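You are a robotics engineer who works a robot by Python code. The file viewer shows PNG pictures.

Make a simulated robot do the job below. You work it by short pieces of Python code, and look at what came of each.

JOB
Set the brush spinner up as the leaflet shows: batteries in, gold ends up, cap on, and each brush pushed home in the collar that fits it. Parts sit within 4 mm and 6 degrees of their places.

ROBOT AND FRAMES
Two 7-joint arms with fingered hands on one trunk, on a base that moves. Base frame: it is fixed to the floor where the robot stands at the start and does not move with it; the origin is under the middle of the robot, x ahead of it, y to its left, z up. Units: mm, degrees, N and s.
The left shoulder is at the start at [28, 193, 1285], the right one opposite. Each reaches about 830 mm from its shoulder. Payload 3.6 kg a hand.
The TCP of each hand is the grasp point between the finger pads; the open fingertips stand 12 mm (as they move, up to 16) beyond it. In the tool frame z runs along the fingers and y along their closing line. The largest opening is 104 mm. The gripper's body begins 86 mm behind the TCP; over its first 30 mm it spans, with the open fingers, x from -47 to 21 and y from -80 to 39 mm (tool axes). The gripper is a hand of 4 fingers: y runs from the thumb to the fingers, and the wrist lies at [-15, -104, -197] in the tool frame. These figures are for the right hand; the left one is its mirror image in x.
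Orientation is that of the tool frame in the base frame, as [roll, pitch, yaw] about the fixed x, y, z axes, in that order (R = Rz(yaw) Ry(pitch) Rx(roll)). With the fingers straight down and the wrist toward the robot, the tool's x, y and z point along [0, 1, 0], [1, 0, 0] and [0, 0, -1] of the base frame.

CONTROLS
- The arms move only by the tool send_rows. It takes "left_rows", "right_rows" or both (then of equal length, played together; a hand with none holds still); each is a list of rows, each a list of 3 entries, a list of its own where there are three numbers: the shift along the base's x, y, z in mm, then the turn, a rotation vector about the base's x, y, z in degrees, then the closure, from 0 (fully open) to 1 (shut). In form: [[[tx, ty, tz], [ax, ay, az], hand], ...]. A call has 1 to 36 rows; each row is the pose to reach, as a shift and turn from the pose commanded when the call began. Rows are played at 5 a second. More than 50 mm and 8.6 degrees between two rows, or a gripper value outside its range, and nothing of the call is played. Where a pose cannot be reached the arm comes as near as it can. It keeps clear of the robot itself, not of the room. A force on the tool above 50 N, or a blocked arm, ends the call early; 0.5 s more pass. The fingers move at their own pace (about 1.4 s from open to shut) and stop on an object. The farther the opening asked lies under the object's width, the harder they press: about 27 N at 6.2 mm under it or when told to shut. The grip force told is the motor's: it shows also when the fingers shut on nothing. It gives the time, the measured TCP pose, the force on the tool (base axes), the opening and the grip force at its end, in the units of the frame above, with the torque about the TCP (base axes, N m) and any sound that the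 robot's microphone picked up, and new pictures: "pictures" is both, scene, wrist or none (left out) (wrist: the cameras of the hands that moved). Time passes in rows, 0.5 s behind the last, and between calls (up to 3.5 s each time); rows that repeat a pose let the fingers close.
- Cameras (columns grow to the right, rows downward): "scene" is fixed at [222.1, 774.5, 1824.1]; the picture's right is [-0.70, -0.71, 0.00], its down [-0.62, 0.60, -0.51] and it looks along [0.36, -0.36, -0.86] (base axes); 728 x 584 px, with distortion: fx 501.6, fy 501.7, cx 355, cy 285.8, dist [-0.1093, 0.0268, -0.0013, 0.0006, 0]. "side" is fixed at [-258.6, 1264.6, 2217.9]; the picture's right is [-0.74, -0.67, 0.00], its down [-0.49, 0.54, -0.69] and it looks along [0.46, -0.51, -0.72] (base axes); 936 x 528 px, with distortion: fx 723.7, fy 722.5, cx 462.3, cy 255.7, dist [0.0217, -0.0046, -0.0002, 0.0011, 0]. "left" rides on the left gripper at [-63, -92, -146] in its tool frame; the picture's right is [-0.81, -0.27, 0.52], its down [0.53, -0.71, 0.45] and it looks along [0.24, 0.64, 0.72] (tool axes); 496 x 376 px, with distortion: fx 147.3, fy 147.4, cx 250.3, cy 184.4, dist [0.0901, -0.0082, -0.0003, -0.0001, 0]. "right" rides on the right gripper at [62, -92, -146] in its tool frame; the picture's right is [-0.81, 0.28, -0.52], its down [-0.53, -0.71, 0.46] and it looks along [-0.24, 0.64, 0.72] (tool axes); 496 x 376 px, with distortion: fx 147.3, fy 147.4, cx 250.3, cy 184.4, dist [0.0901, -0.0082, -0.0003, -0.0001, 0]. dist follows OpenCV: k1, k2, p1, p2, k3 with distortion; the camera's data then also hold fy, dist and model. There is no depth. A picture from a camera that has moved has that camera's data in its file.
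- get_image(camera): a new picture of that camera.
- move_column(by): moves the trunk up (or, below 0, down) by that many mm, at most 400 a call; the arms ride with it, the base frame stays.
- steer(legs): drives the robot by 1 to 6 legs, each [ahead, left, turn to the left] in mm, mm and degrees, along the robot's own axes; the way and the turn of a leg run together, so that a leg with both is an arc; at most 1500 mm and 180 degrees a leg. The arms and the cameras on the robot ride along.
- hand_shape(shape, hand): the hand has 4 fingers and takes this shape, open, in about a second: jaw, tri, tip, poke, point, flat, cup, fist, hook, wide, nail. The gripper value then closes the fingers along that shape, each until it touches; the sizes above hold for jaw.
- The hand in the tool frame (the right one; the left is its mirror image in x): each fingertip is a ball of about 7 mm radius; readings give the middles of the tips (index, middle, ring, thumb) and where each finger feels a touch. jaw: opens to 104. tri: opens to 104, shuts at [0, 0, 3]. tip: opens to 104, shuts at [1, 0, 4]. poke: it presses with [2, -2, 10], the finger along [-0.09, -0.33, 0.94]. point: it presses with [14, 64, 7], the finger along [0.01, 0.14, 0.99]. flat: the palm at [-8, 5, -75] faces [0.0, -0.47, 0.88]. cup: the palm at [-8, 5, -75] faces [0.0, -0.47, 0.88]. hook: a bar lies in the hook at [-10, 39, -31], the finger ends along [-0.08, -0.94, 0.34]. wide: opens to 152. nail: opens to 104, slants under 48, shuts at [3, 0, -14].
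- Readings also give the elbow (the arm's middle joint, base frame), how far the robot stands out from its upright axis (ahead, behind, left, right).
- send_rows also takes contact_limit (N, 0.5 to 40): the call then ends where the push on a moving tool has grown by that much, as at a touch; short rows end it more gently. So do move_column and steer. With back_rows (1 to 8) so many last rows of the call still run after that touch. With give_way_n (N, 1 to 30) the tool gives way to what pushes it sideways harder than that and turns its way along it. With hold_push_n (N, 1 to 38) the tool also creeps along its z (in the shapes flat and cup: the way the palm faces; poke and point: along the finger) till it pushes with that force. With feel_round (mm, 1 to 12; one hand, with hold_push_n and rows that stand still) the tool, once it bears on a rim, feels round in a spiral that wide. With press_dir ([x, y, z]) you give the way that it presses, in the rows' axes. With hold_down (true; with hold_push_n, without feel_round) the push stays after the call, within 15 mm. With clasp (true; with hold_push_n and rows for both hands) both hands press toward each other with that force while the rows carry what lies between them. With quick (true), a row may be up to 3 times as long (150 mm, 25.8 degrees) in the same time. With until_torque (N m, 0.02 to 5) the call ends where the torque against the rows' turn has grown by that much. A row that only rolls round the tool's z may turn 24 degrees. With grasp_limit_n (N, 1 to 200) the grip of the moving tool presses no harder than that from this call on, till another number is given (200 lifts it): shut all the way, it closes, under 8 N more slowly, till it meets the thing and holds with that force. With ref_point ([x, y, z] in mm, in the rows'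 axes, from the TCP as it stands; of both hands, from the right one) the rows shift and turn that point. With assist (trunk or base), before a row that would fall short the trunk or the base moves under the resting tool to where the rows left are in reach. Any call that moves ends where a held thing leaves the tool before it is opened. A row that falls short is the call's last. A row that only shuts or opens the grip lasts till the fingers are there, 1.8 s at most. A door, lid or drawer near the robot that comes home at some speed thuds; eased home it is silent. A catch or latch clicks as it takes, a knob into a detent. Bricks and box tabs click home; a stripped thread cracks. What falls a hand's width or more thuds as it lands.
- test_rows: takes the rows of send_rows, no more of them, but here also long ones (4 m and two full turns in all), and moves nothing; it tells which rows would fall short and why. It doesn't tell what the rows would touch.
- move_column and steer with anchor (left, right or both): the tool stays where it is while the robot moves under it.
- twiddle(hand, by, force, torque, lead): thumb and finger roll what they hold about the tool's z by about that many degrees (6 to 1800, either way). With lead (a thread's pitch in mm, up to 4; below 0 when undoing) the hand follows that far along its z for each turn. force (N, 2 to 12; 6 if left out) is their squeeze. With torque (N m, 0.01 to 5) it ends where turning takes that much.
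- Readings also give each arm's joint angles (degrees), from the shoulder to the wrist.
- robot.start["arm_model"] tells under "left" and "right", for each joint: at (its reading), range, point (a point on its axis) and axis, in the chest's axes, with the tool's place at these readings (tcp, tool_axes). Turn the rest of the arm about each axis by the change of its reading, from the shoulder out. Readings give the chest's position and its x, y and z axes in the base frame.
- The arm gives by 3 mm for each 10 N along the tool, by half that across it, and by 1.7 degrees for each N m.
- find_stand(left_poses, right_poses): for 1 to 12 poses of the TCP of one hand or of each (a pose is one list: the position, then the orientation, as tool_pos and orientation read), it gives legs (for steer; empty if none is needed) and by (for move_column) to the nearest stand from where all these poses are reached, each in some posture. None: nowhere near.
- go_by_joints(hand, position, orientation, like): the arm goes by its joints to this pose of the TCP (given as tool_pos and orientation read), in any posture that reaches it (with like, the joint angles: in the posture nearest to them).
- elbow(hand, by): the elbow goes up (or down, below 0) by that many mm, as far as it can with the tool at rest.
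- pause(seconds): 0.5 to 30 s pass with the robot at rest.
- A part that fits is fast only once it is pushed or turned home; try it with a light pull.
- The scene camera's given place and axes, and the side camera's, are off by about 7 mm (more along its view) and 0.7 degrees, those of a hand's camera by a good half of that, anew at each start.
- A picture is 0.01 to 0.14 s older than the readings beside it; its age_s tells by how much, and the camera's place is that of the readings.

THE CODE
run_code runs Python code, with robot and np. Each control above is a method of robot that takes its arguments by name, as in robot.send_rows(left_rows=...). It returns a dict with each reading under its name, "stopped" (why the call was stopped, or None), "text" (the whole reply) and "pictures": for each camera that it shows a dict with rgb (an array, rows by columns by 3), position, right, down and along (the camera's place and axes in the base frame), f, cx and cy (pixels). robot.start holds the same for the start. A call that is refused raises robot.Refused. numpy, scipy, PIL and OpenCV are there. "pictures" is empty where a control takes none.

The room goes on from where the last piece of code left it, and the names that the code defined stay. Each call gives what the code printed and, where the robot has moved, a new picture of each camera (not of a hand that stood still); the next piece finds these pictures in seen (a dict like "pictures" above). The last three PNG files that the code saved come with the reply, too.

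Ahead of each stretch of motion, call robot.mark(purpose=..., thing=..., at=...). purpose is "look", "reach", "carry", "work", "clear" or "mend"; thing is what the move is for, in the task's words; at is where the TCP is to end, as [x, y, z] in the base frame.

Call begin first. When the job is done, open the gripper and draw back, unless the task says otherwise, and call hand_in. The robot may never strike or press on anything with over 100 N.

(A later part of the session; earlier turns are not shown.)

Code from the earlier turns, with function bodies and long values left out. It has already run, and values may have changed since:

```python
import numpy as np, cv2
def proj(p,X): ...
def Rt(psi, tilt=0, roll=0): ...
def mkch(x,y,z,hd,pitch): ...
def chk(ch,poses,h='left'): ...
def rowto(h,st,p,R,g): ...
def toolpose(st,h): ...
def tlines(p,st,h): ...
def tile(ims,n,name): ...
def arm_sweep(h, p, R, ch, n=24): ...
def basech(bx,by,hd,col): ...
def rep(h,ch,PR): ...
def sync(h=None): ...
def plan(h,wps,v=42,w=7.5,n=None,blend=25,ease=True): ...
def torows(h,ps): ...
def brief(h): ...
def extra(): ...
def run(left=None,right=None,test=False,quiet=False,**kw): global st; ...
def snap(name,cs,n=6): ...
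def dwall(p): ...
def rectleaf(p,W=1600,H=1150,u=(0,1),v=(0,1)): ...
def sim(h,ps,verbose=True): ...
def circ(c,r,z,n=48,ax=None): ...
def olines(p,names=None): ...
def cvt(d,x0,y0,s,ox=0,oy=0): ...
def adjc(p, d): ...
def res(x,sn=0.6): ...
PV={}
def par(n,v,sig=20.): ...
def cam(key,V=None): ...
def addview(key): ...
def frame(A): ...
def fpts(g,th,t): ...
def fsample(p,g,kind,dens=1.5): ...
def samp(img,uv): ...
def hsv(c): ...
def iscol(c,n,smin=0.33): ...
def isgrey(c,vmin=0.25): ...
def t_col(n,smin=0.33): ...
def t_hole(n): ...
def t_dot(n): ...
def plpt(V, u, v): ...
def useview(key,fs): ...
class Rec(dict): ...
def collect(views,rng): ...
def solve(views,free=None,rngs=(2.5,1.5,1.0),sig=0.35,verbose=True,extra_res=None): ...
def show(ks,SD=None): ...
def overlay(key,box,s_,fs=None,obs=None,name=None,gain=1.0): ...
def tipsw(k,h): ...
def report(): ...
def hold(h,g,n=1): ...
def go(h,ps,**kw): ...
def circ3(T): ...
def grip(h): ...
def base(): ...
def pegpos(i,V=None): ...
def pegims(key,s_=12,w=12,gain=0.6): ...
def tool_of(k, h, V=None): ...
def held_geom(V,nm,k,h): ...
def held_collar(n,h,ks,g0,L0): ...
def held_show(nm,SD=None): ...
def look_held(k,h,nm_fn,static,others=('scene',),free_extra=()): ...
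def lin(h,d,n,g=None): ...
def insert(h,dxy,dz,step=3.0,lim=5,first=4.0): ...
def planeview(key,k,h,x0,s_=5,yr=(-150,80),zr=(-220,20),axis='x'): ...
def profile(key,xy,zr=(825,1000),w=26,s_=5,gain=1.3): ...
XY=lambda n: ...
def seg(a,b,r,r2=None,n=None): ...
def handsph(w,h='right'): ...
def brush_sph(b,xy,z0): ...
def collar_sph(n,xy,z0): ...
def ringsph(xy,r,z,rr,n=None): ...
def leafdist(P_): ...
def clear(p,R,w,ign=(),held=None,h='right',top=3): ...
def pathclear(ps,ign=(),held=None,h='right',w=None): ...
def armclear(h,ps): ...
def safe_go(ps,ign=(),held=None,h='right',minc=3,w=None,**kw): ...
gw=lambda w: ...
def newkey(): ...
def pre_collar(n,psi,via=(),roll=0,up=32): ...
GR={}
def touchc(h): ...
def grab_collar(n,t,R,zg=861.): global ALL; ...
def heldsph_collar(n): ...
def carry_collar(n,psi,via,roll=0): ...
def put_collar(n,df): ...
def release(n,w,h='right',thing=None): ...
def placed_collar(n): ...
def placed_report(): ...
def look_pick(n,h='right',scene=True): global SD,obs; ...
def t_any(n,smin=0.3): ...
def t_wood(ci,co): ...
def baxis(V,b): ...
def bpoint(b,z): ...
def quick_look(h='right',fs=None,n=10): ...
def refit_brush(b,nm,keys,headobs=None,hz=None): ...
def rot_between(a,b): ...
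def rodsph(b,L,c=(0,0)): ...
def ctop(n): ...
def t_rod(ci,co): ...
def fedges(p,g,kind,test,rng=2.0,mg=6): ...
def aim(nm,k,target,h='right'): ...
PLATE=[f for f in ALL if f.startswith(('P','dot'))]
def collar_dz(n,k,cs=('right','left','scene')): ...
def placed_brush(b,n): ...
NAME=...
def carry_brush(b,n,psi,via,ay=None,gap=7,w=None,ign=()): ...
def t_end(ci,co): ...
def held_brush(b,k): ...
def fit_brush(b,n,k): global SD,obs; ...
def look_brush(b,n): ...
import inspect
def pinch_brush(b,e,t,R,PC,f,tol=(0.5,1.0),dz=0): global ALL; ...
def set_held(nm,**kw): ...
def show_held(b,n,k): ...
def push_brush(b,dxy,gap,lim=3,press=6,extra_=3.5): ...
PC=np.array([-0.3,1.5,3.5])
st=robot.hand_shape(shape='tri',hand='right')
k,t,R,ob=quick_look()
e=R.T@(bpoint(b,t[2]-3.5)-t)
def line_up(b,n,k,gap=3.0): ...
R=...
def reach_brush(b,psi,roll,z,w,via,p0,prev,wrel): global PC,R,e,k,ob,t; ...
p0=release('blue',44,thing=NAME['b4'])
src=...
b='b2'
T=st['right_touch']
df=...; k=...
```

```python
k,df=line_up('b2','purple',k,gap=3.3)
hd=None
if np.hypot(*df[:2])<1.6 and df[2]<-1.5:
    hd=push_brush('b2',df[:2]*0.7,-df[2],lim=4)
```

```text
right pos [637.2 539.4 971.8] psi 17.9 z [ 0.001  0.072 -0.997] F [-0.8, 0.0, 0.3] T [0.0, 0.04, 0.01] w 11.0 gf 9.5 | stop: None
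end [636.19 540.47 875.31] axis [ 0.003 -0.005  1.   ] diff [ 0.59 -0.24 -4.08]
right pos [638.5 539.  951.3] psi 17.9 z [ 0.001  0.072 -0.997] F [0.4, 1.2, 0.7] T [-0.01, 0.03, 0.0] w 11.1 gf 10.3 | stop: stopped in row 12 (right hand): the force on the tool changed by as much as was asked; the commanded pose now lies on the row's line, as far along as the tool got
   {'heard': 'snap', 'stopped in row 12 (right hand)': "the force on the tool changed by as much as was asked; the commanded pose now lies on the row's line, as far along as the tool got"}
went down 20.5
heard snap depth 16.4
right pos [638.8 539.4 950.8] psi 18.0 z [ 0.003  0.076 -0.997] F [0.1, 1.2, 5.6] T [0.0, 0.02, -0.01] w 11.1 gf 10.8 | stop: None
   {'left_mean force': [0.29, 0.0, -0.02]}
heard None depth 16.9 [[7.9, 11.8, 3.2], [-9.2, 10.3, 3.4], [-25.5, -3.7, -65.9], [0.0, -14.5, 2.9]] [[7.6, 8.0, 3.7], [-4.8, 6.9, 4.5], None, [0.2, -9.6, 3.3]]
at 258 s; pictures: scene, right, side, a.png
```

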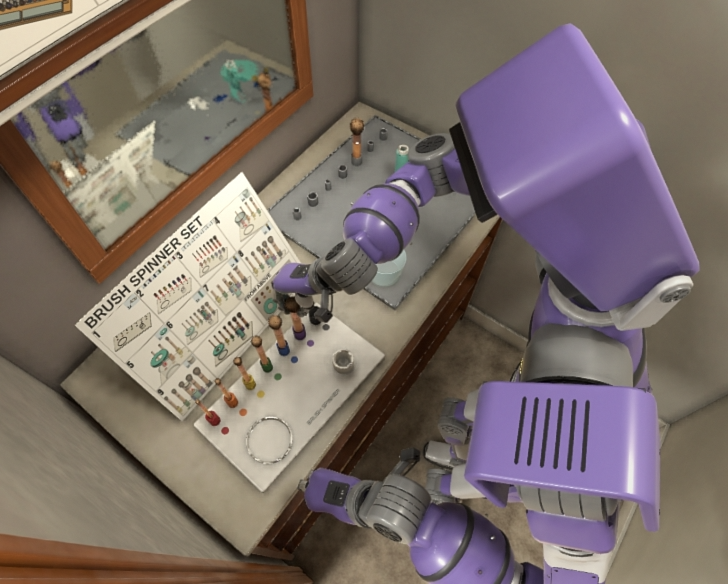

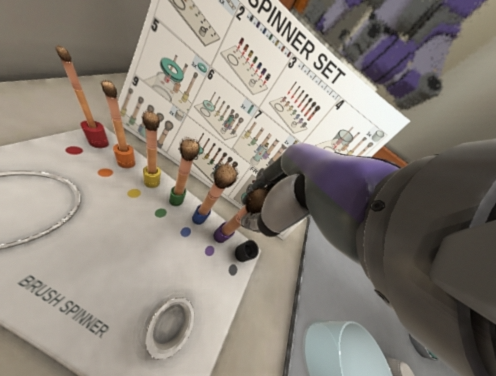

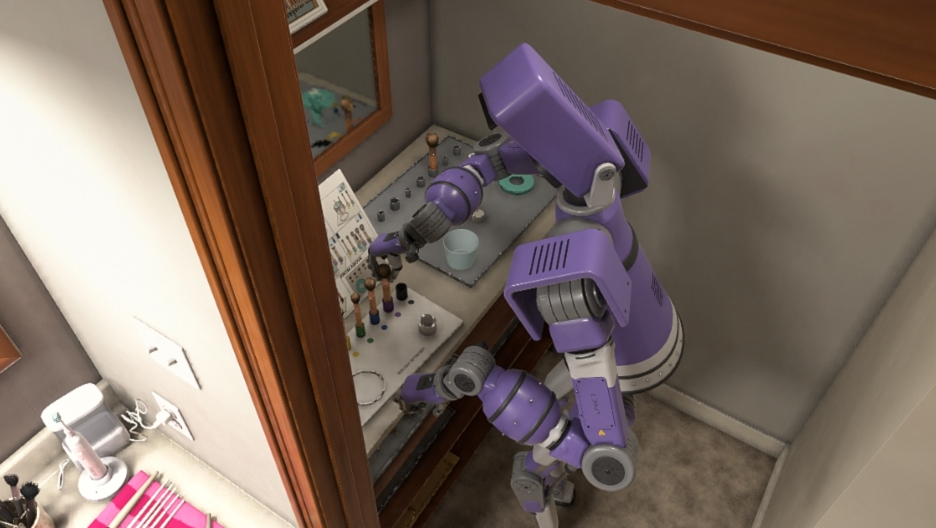

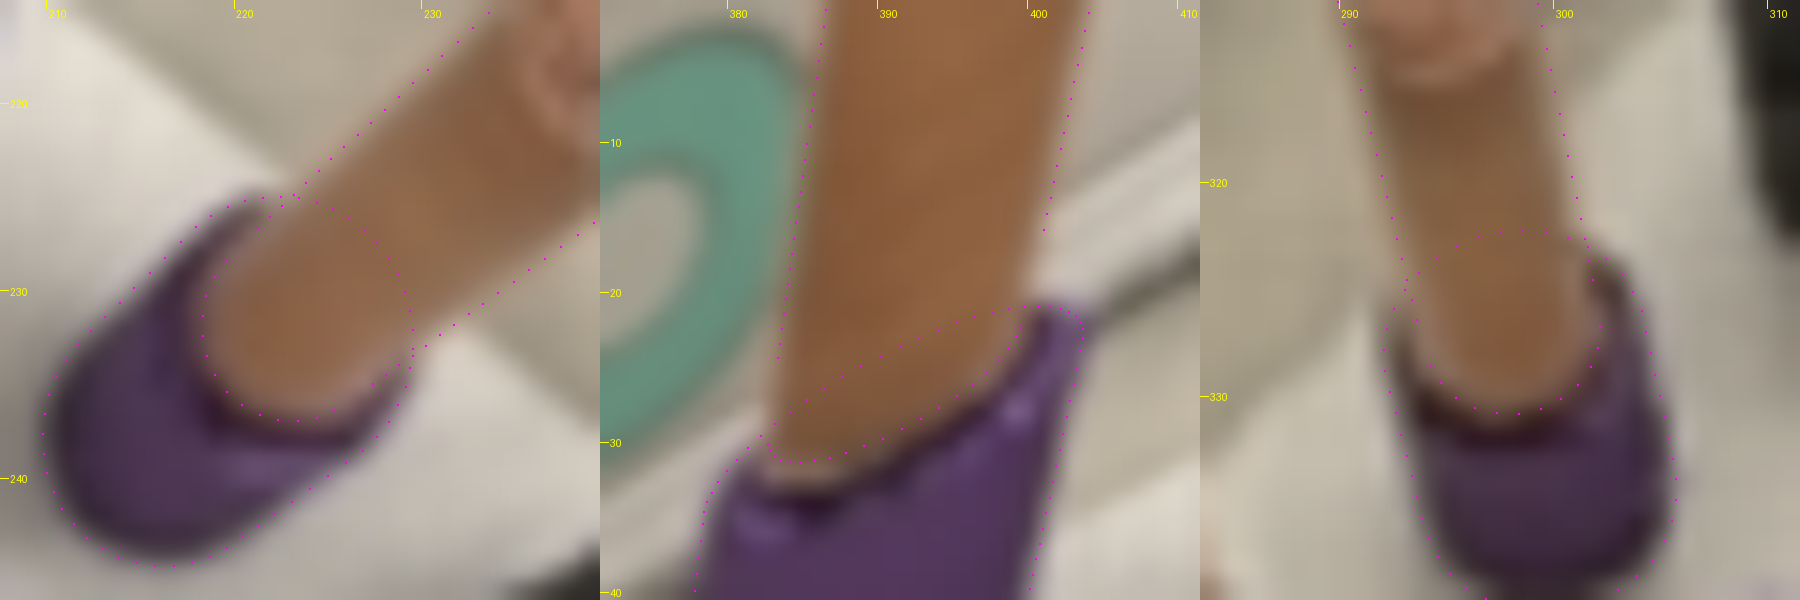

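```python
def strip(key,xy,r,z0=860,z1=1000,s=5,wd=1.6):
    p=cam(key); im=p['rgb'].astype(np.float32); d=p['position'][:2]-xy; d/=np.linalg.norm(d); l=np.array([-d[1],d[0]])
    zs=np.arange(z1,z0,-1/s); us=np.arange(-22,22,1/s)
    U,Z=np.meshgrid(us,zs); dep=np.sqrt(np.clip(r*r-U*U,0,None))
    X=np.stack([xy[0]+U*l[0]+dep*d[0],xy[1]+U*l[1]+dep*d[1],Z],-1).reshape(-1,3)
    uv=proj(p,X).reshape(*U.shape,2).astype(np.float32)
    import cv2
    o=cv2.remap(im,uv[...,0],uv[...,1],cv2.INTER_CUBIC); o=np.clip(o*1.2,0,255).astype(np.uint8).copy()
    for z in range(int(z0)+10-int(z0)%10,int(z1),10):
        y=int((z1-z)*s); o[y,:14]=(255,255,0); o[y,-14:]=(255,255,0); cv2.putText(o,str(z),(0,y-2),cv2.FONT_HERSHEY_PLAIN,0.8,(255,255,0),1)
    return o
from PIL import Image
k=newkey(); snap(k,['right','left','scene','side'],n=14); useview((k,'right'),PLATE); addview((k,'left'))
solve({(k,'right'):PLATE,(k,'left'):PLATE},free=lambda x:x.startswith(k+'.'),rngs=(2,1),verbose=False)
PAIR=[('b3','red'),('b6','orange'),('b1','yellow'),('b7','green'),('b4','blue'),('b2','purple'),('b5','black')]
rows=[np.hstack([strip((k,c),ctop(n)[:2],PV[b_+'.r'],z0=865,z1=975) for b_,n in PAIR[:6]]) for c in ('right','scene','left')]
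Image.fromarray(np.vstack(rows)).save('a.png')
```

```text
at 258 s; pictures: a.png
```

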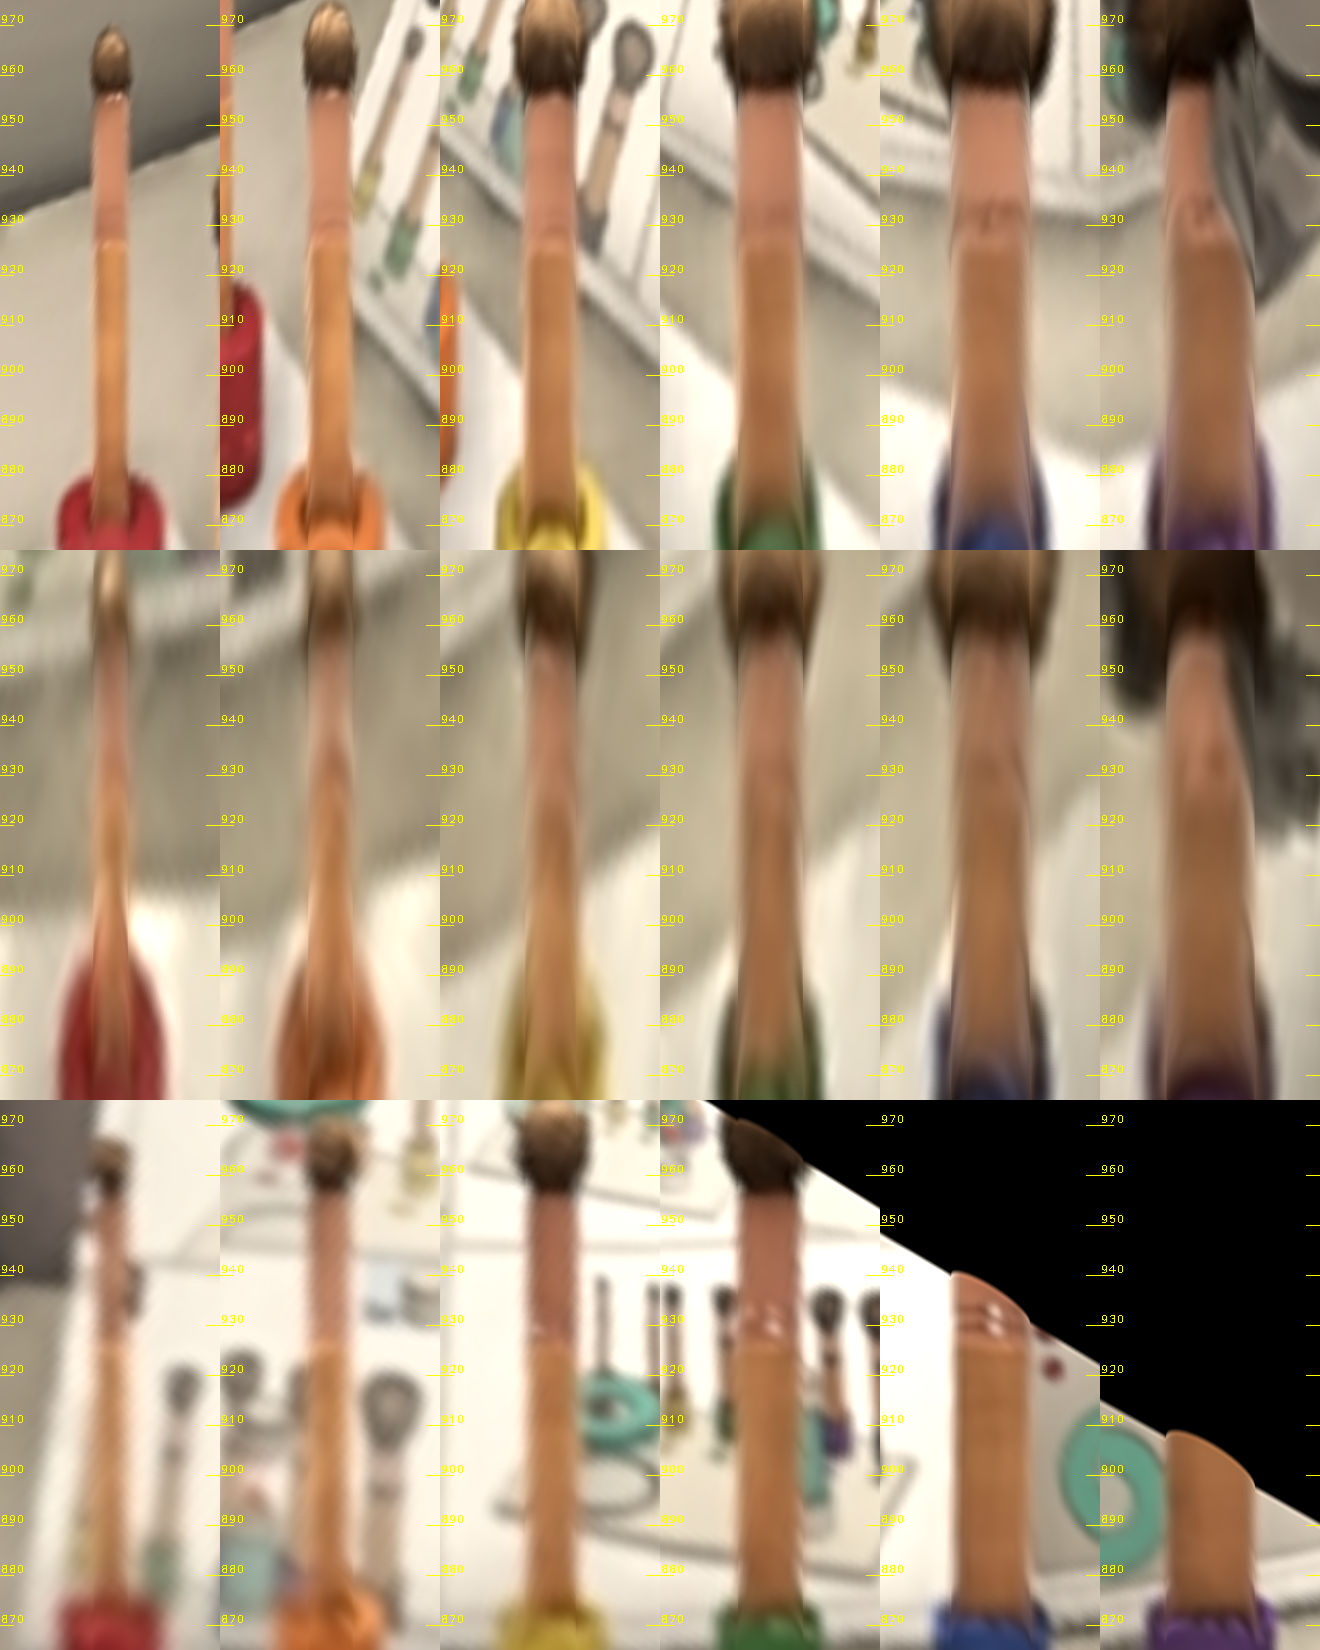

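```python
p0=release('purple',48,thing=NAME['b2']); print(st.get('right_touch'),st['right_width'])
placed_brush('b2','purple')
assert st.get('right_touch') is None
reach_brush('b5',3,7,933,54,[((700,430,1026),15),((855,150,1022),4)],p0,'b2',50)
```

```text
None 48.6
clearance [(7.7, 1, 'thumb', 'p_b2')]
clearance [(6.7, 7, 'ring', 'b5'), (60.8, 0, 'middle', 'leaflet')]
19 own 7.7 target 6.7
clearance [(25.1, 1, 'index', 'p_b4'), (57.8, 18, 'middle', 'hold_b5'), (72.8, 17, 'thumb', 'sp'), (77.7, 6, 'index', 'leaflet')]
arm (96, 12, 'wall') ikerr 0.0 q [ 59.  76. -62.  65.  83. -34.  19.]
right pos [916.2  92.6 930. ] psi 3.1 z [-0.006  0.115 -0.993] F [0.1, 0.8, 1.0] T [-0.01, 0.02, 0.02] w 54.5 gf 0.1 | stop: None
edges 43 mad 0.21
[915.   93.3 929.2] e [-0.2   1.66  3.51] [[8.8, 33.7, 4.1], [-9.1, 33.9, 3.7], [-25.3, -7.1, -55.4], [-0.1, -35.7, 2.9]] None
at 264 s; pictures: scene, right, side, a.png
```

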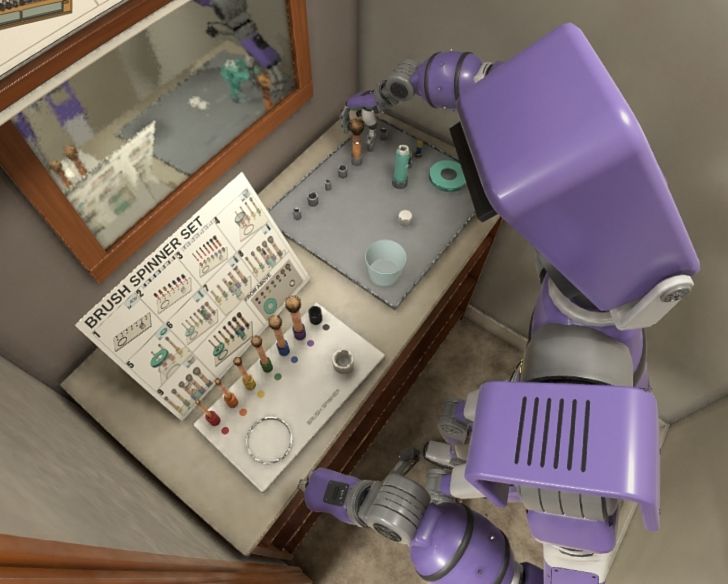

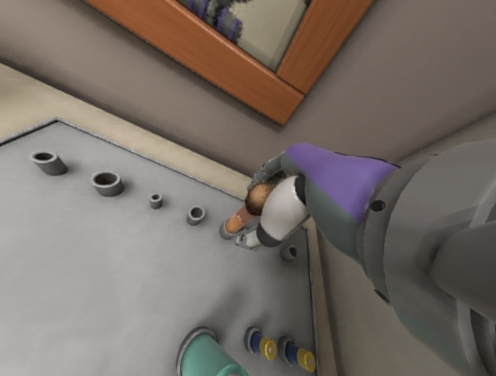

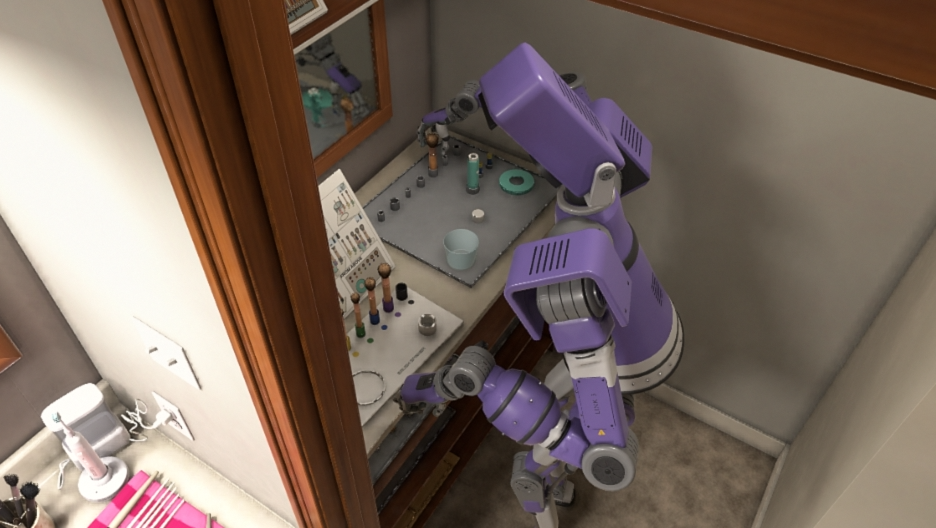

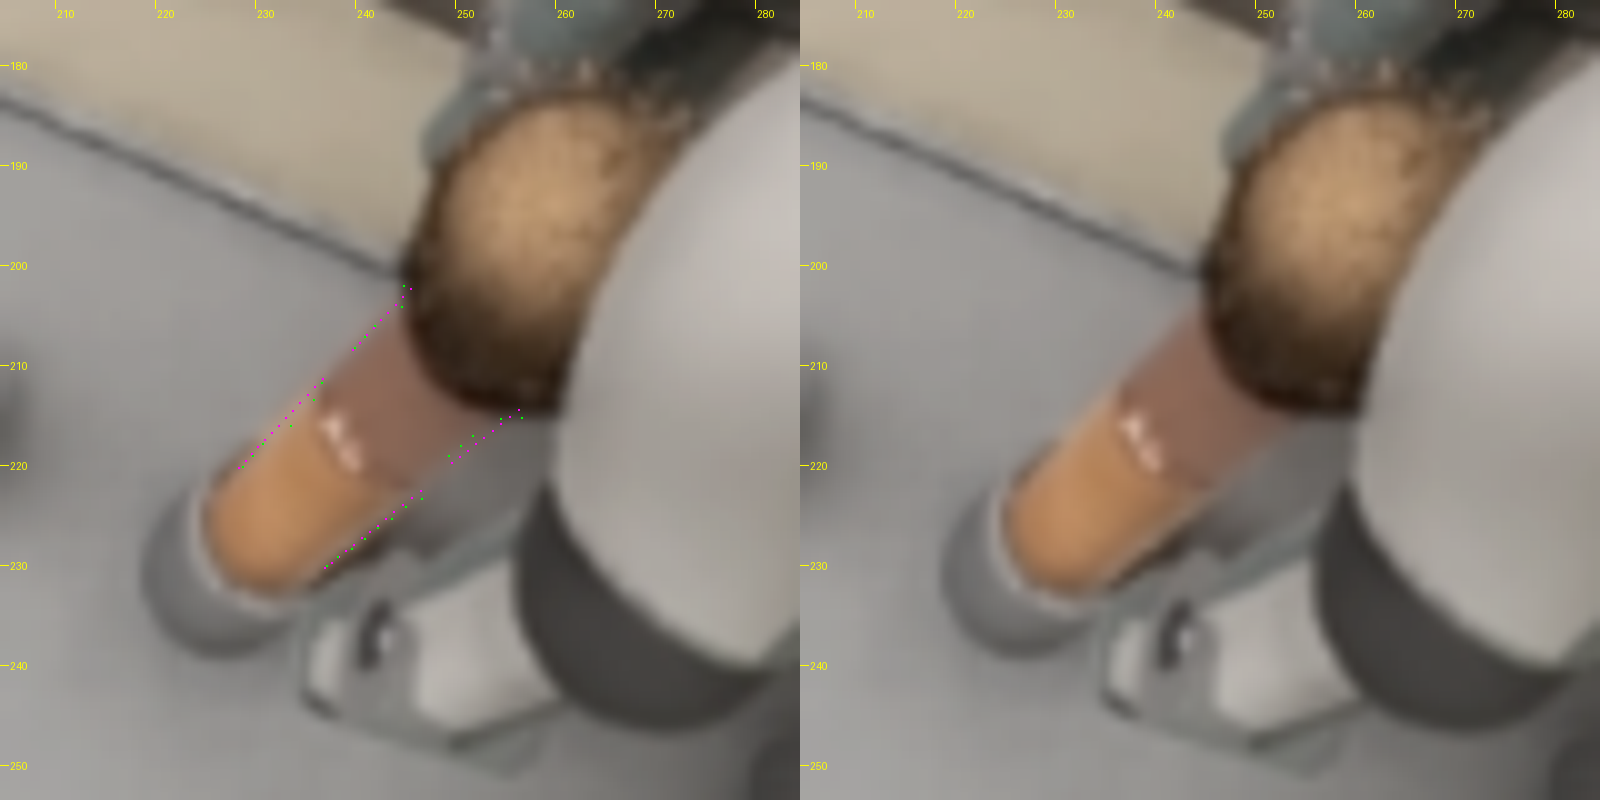

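```python
b='b5'
pinch_brush(b,e,t,R,PC,11,tol=(0.8,1.5))
print(GR[b])
T=st['right_touch']
if T[1] is not None and abs(GR[b]['c'][0])<2.3 and T[2] is None:
    k,df,Aw=carry_brush('b5','black',16,via=[((860,150,1010),5),((695,400,1008),14)],ay=1.3,gap=10)
```

```text
right pos [916.6  93.1 930.4] psi 3.1 z [-0.004  0.115 -0.993] F [0.8, 0.3, 0.7] T [0.0, -0.07, -0.04] w 9.4 gf 7.7 | stop: None
   {'left_mean force': [-0.18, 0.17, -0.03]}
[[10.4, 8.8, 4.8], [-9.7, 12.8, 4.3], [-24.7, -7.1, -55.6], [-0.6, -18.0, 3.1]] [[7.1, 5.5, 4.3], [-6.3, 8.2, 4.4], None, [-1.1, -11.7, 3.0]]
tips [[10.4, 8.8, 4.8], [-9.7, 12.8, 4.3], [-24.7, -7.1, -55.6], [-0.6, -18.0, 3.1]] -> (array([-2.1, -1.7]), np.float64(16.4)) touch [[7.1, 5.5, 4.3], [-6.3, 8.2, 4.4], None, [-1.1, -11.7, 3.0]] -> (array([-1.2, -1.1]), np.float64(10.6))
{'c': array([-1.65, -1.4 ]), 'L': np.float64(92.68617407039821), 'A': array([ 0.11666984,  0.00304693, -0.99316608])}
clearance [(12.3, 16, 'held', 'black'), (17.6, 16, 'index', 'p_b2'), (39.1, 0, 'held', 'hold_b4'), (63.8, 11, 'held', 'bowl')]
arm (94, 4, 'wall') ikerr 0.0 q [ 65.  45. -70. 126.  25. -90.  88.]
right pos [640.9 491.8 973.2] psi 16.1 z [-0.005  0.116 -0.993] F [0.3, -0.4, -0.1] T [0.01, 0.0, -0.02] w 9.0 gf 10.8 | stop: None
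[[9.9, 6.8, 5.0], [-9.7, 12.8, 4.3], [-25.5, -3.7, -66.2], [-0.5, -16.2, 3.1]] [[6.7, 4.8, 3.9], [-6.5, 9.7, 3.9], None, [-2.1, -11.0, 3.4]]
edges 90 mad 0.13
{('right', ''): 20, ('right', 'e'): 30, ('scene', ''): 18, ('scene', 'e'): 22} dr 0.38
Hb5.gx=-3.29(0.53)  Hb5.gy=-1.28(0.59)  Hb5.L=92.69(0.91)  Hb5.ax=5.60(0.44)  Hb5.ay=-0.61(0.50)
bottom in tool [-12.31  -0.3   95.54]
end [644.13 490.77 877.22] axis [-0.03  -0.026  0.999] diff [-2.65 -0.85 -5.98]
at 270 s; pictures: scene, right, side, a.png
```

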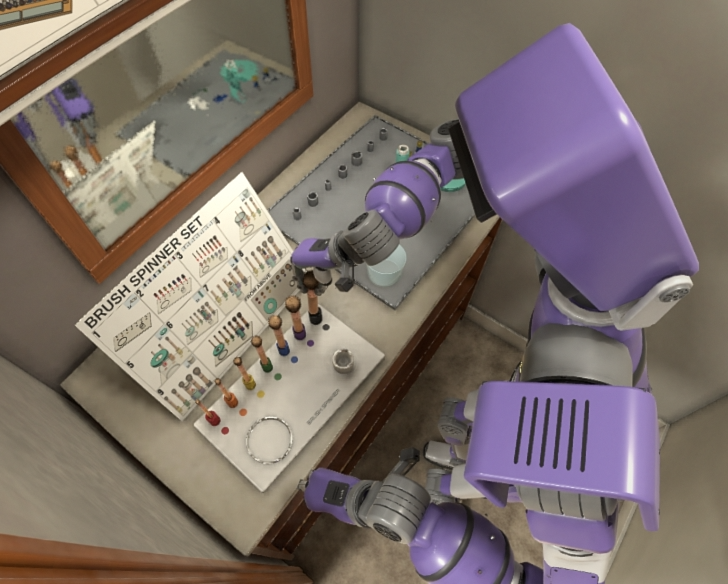

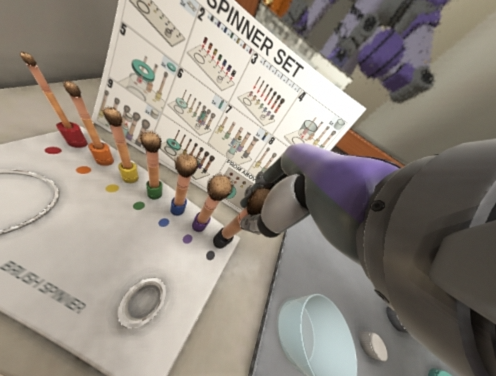

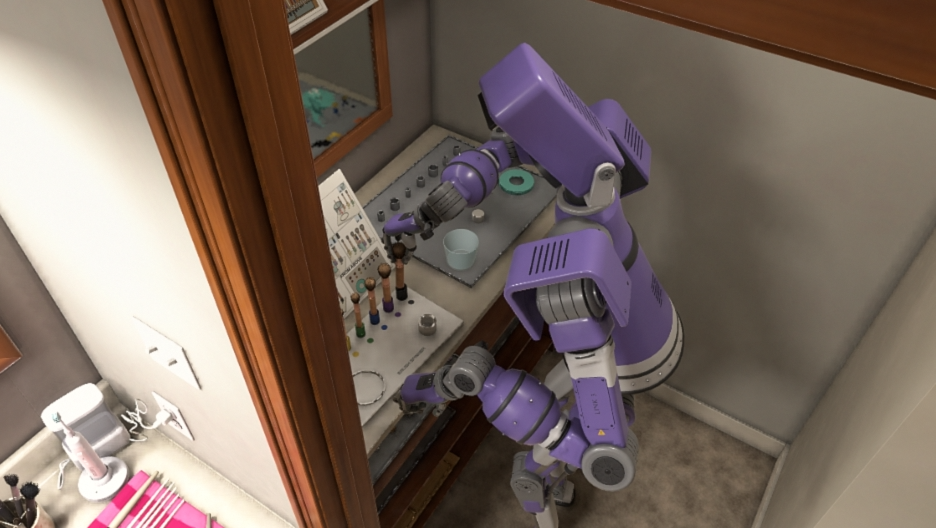

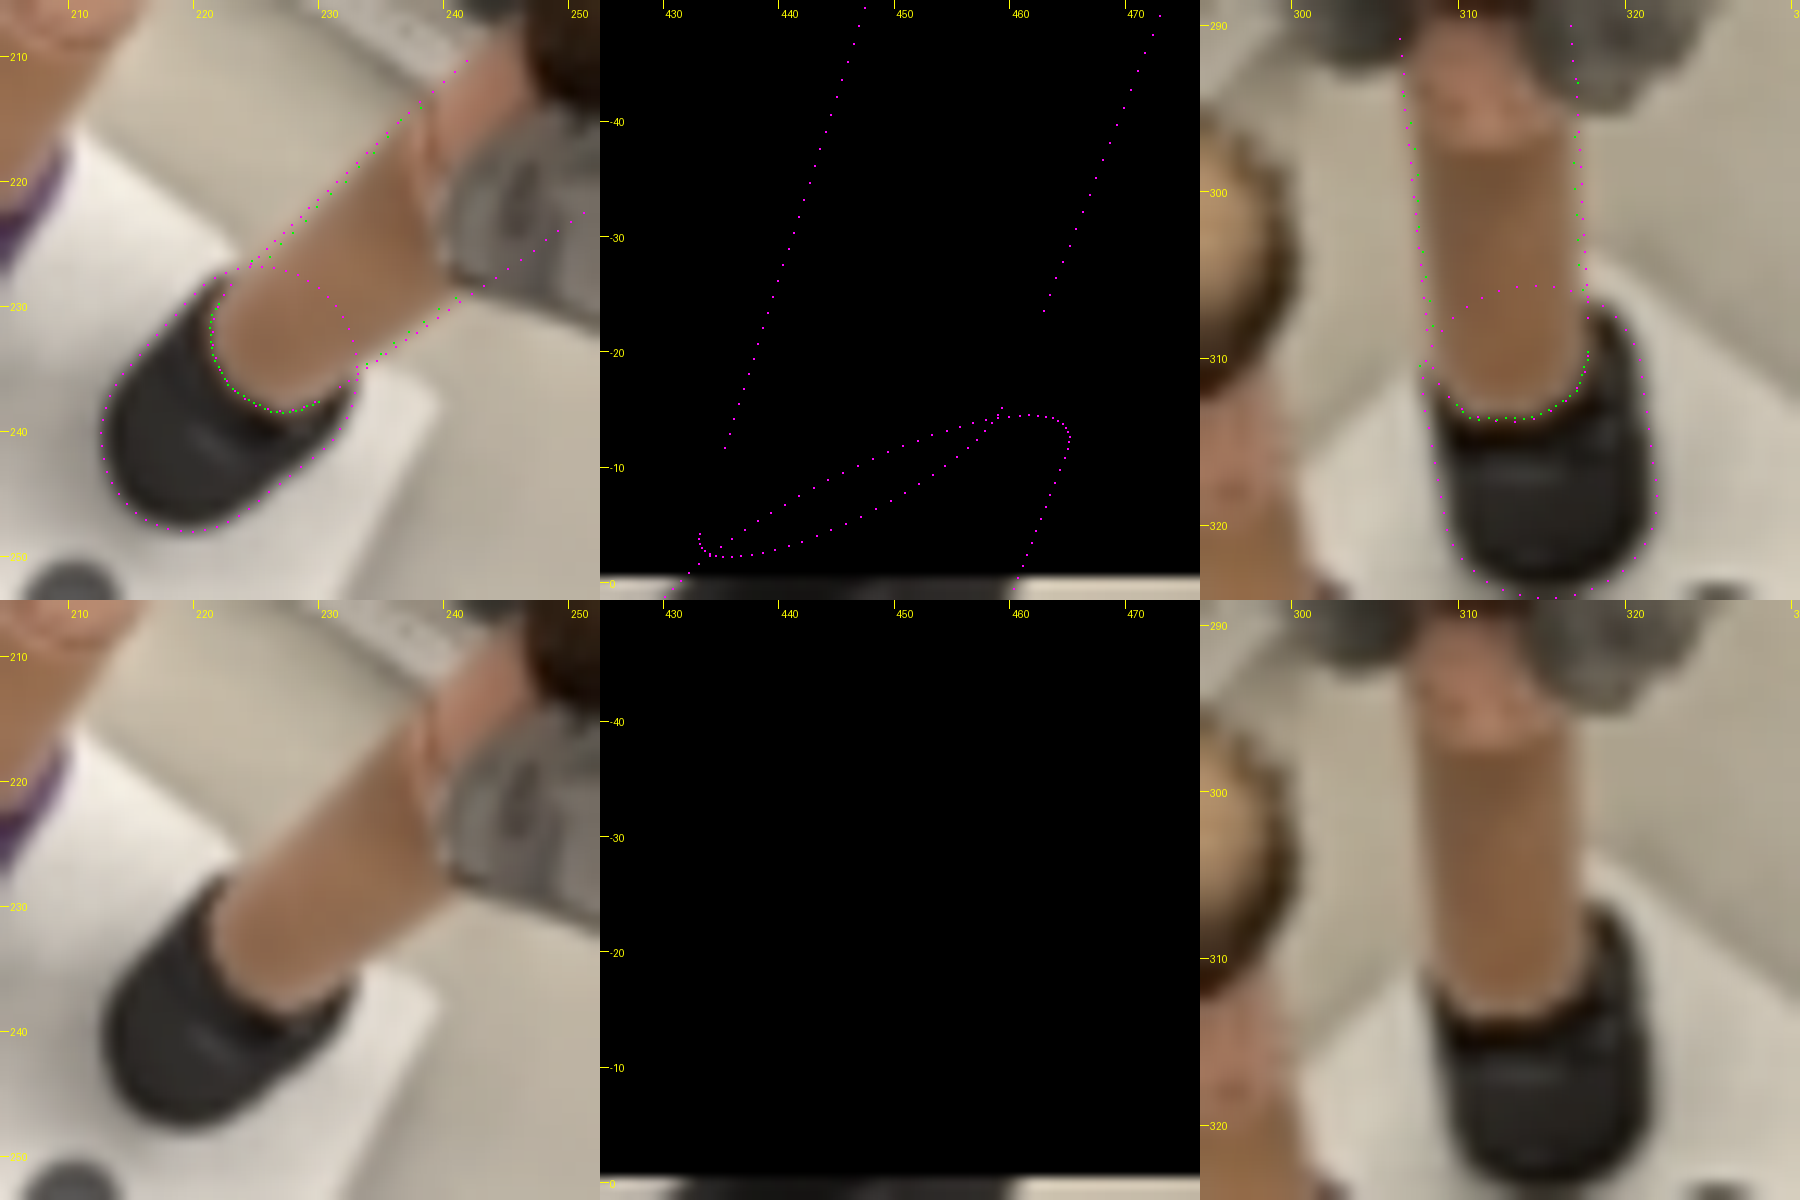

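```python
k,df=line_up('b5','black',k,gap=3.6)
print(st['right_fingertips'],st.get('right_touch'))
hd=None
if np.hypot(*df[:2])<1.6 and df[2]<-1.5:
    hd=push_brush('b5',df[:2]*0.7,-df[2],lim=4)
```

```text
right pos [641.  493.3 970.9] psi 16.2 z [-0.041  0.093 -0.995] F [-0.5, 0.1, 0.3] T [-0.02, 0.03, 0.01] w 9.0 gf 11.4 | stop: None
end [639.98 490.4  875.02] axis [ 0.005 -0.001  1.   ] diff [ 1.51 -0.48 -3.79]
[[9.9, 6.8, 5.0], [-9.7, 12.8, 4.3], [-25.5, -3.7, -66.2], [-0.5, -16.2, 3.1]] [[6.5, 5.2, 4.1], [-6.6, 8.7, 4.3], None, [-1.8, -10.7, 3.2]]
right pos [642.9 494.9 948.7] psi 16.1 z [-0.04   0.094 -0.995] F [0.0, 0.6, 1.6] T [-0.02, 0.04, 0.01] w 9.1 gf 10.9 | stop: stopped in row 12 (right hand): the force on the tool changed by as much as was asked; the commanded pose now lies on the row's line, as far along as the tool got
   {'heard': 'snap', 'stopped in row 12 (right hand)': "the force on the tool changed by as much as was asked; the commanded pose now lies on the row's line, as far along as the tool got"}
went down 22.2
heard snap depth 18.4
right pos [643.7 494.4 948.8] psi 16.1 z [-0.038  0.096 -0.995] F [-1.5, 0.0, 6.4] T [-0.01, 0.05, 0.01] w 9.7 gf 10.7 | stop: None
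   {'left_mean force': [0.13, -0.22, -0.43]}
heard None depth 18.3 [[9.9, 7.0, 3.9], [-8.9, 11.9, 2.6], [-25.5, -3.7, -66.2], [-0.5, -16.7, 3.1]] [[6.2, 5.4, 3.8], [-6.9, 8.1, 4.5], None, [-1.3, -10.7, 3.2]]
at 275 s; pictures: scene, right, side, a.png
```

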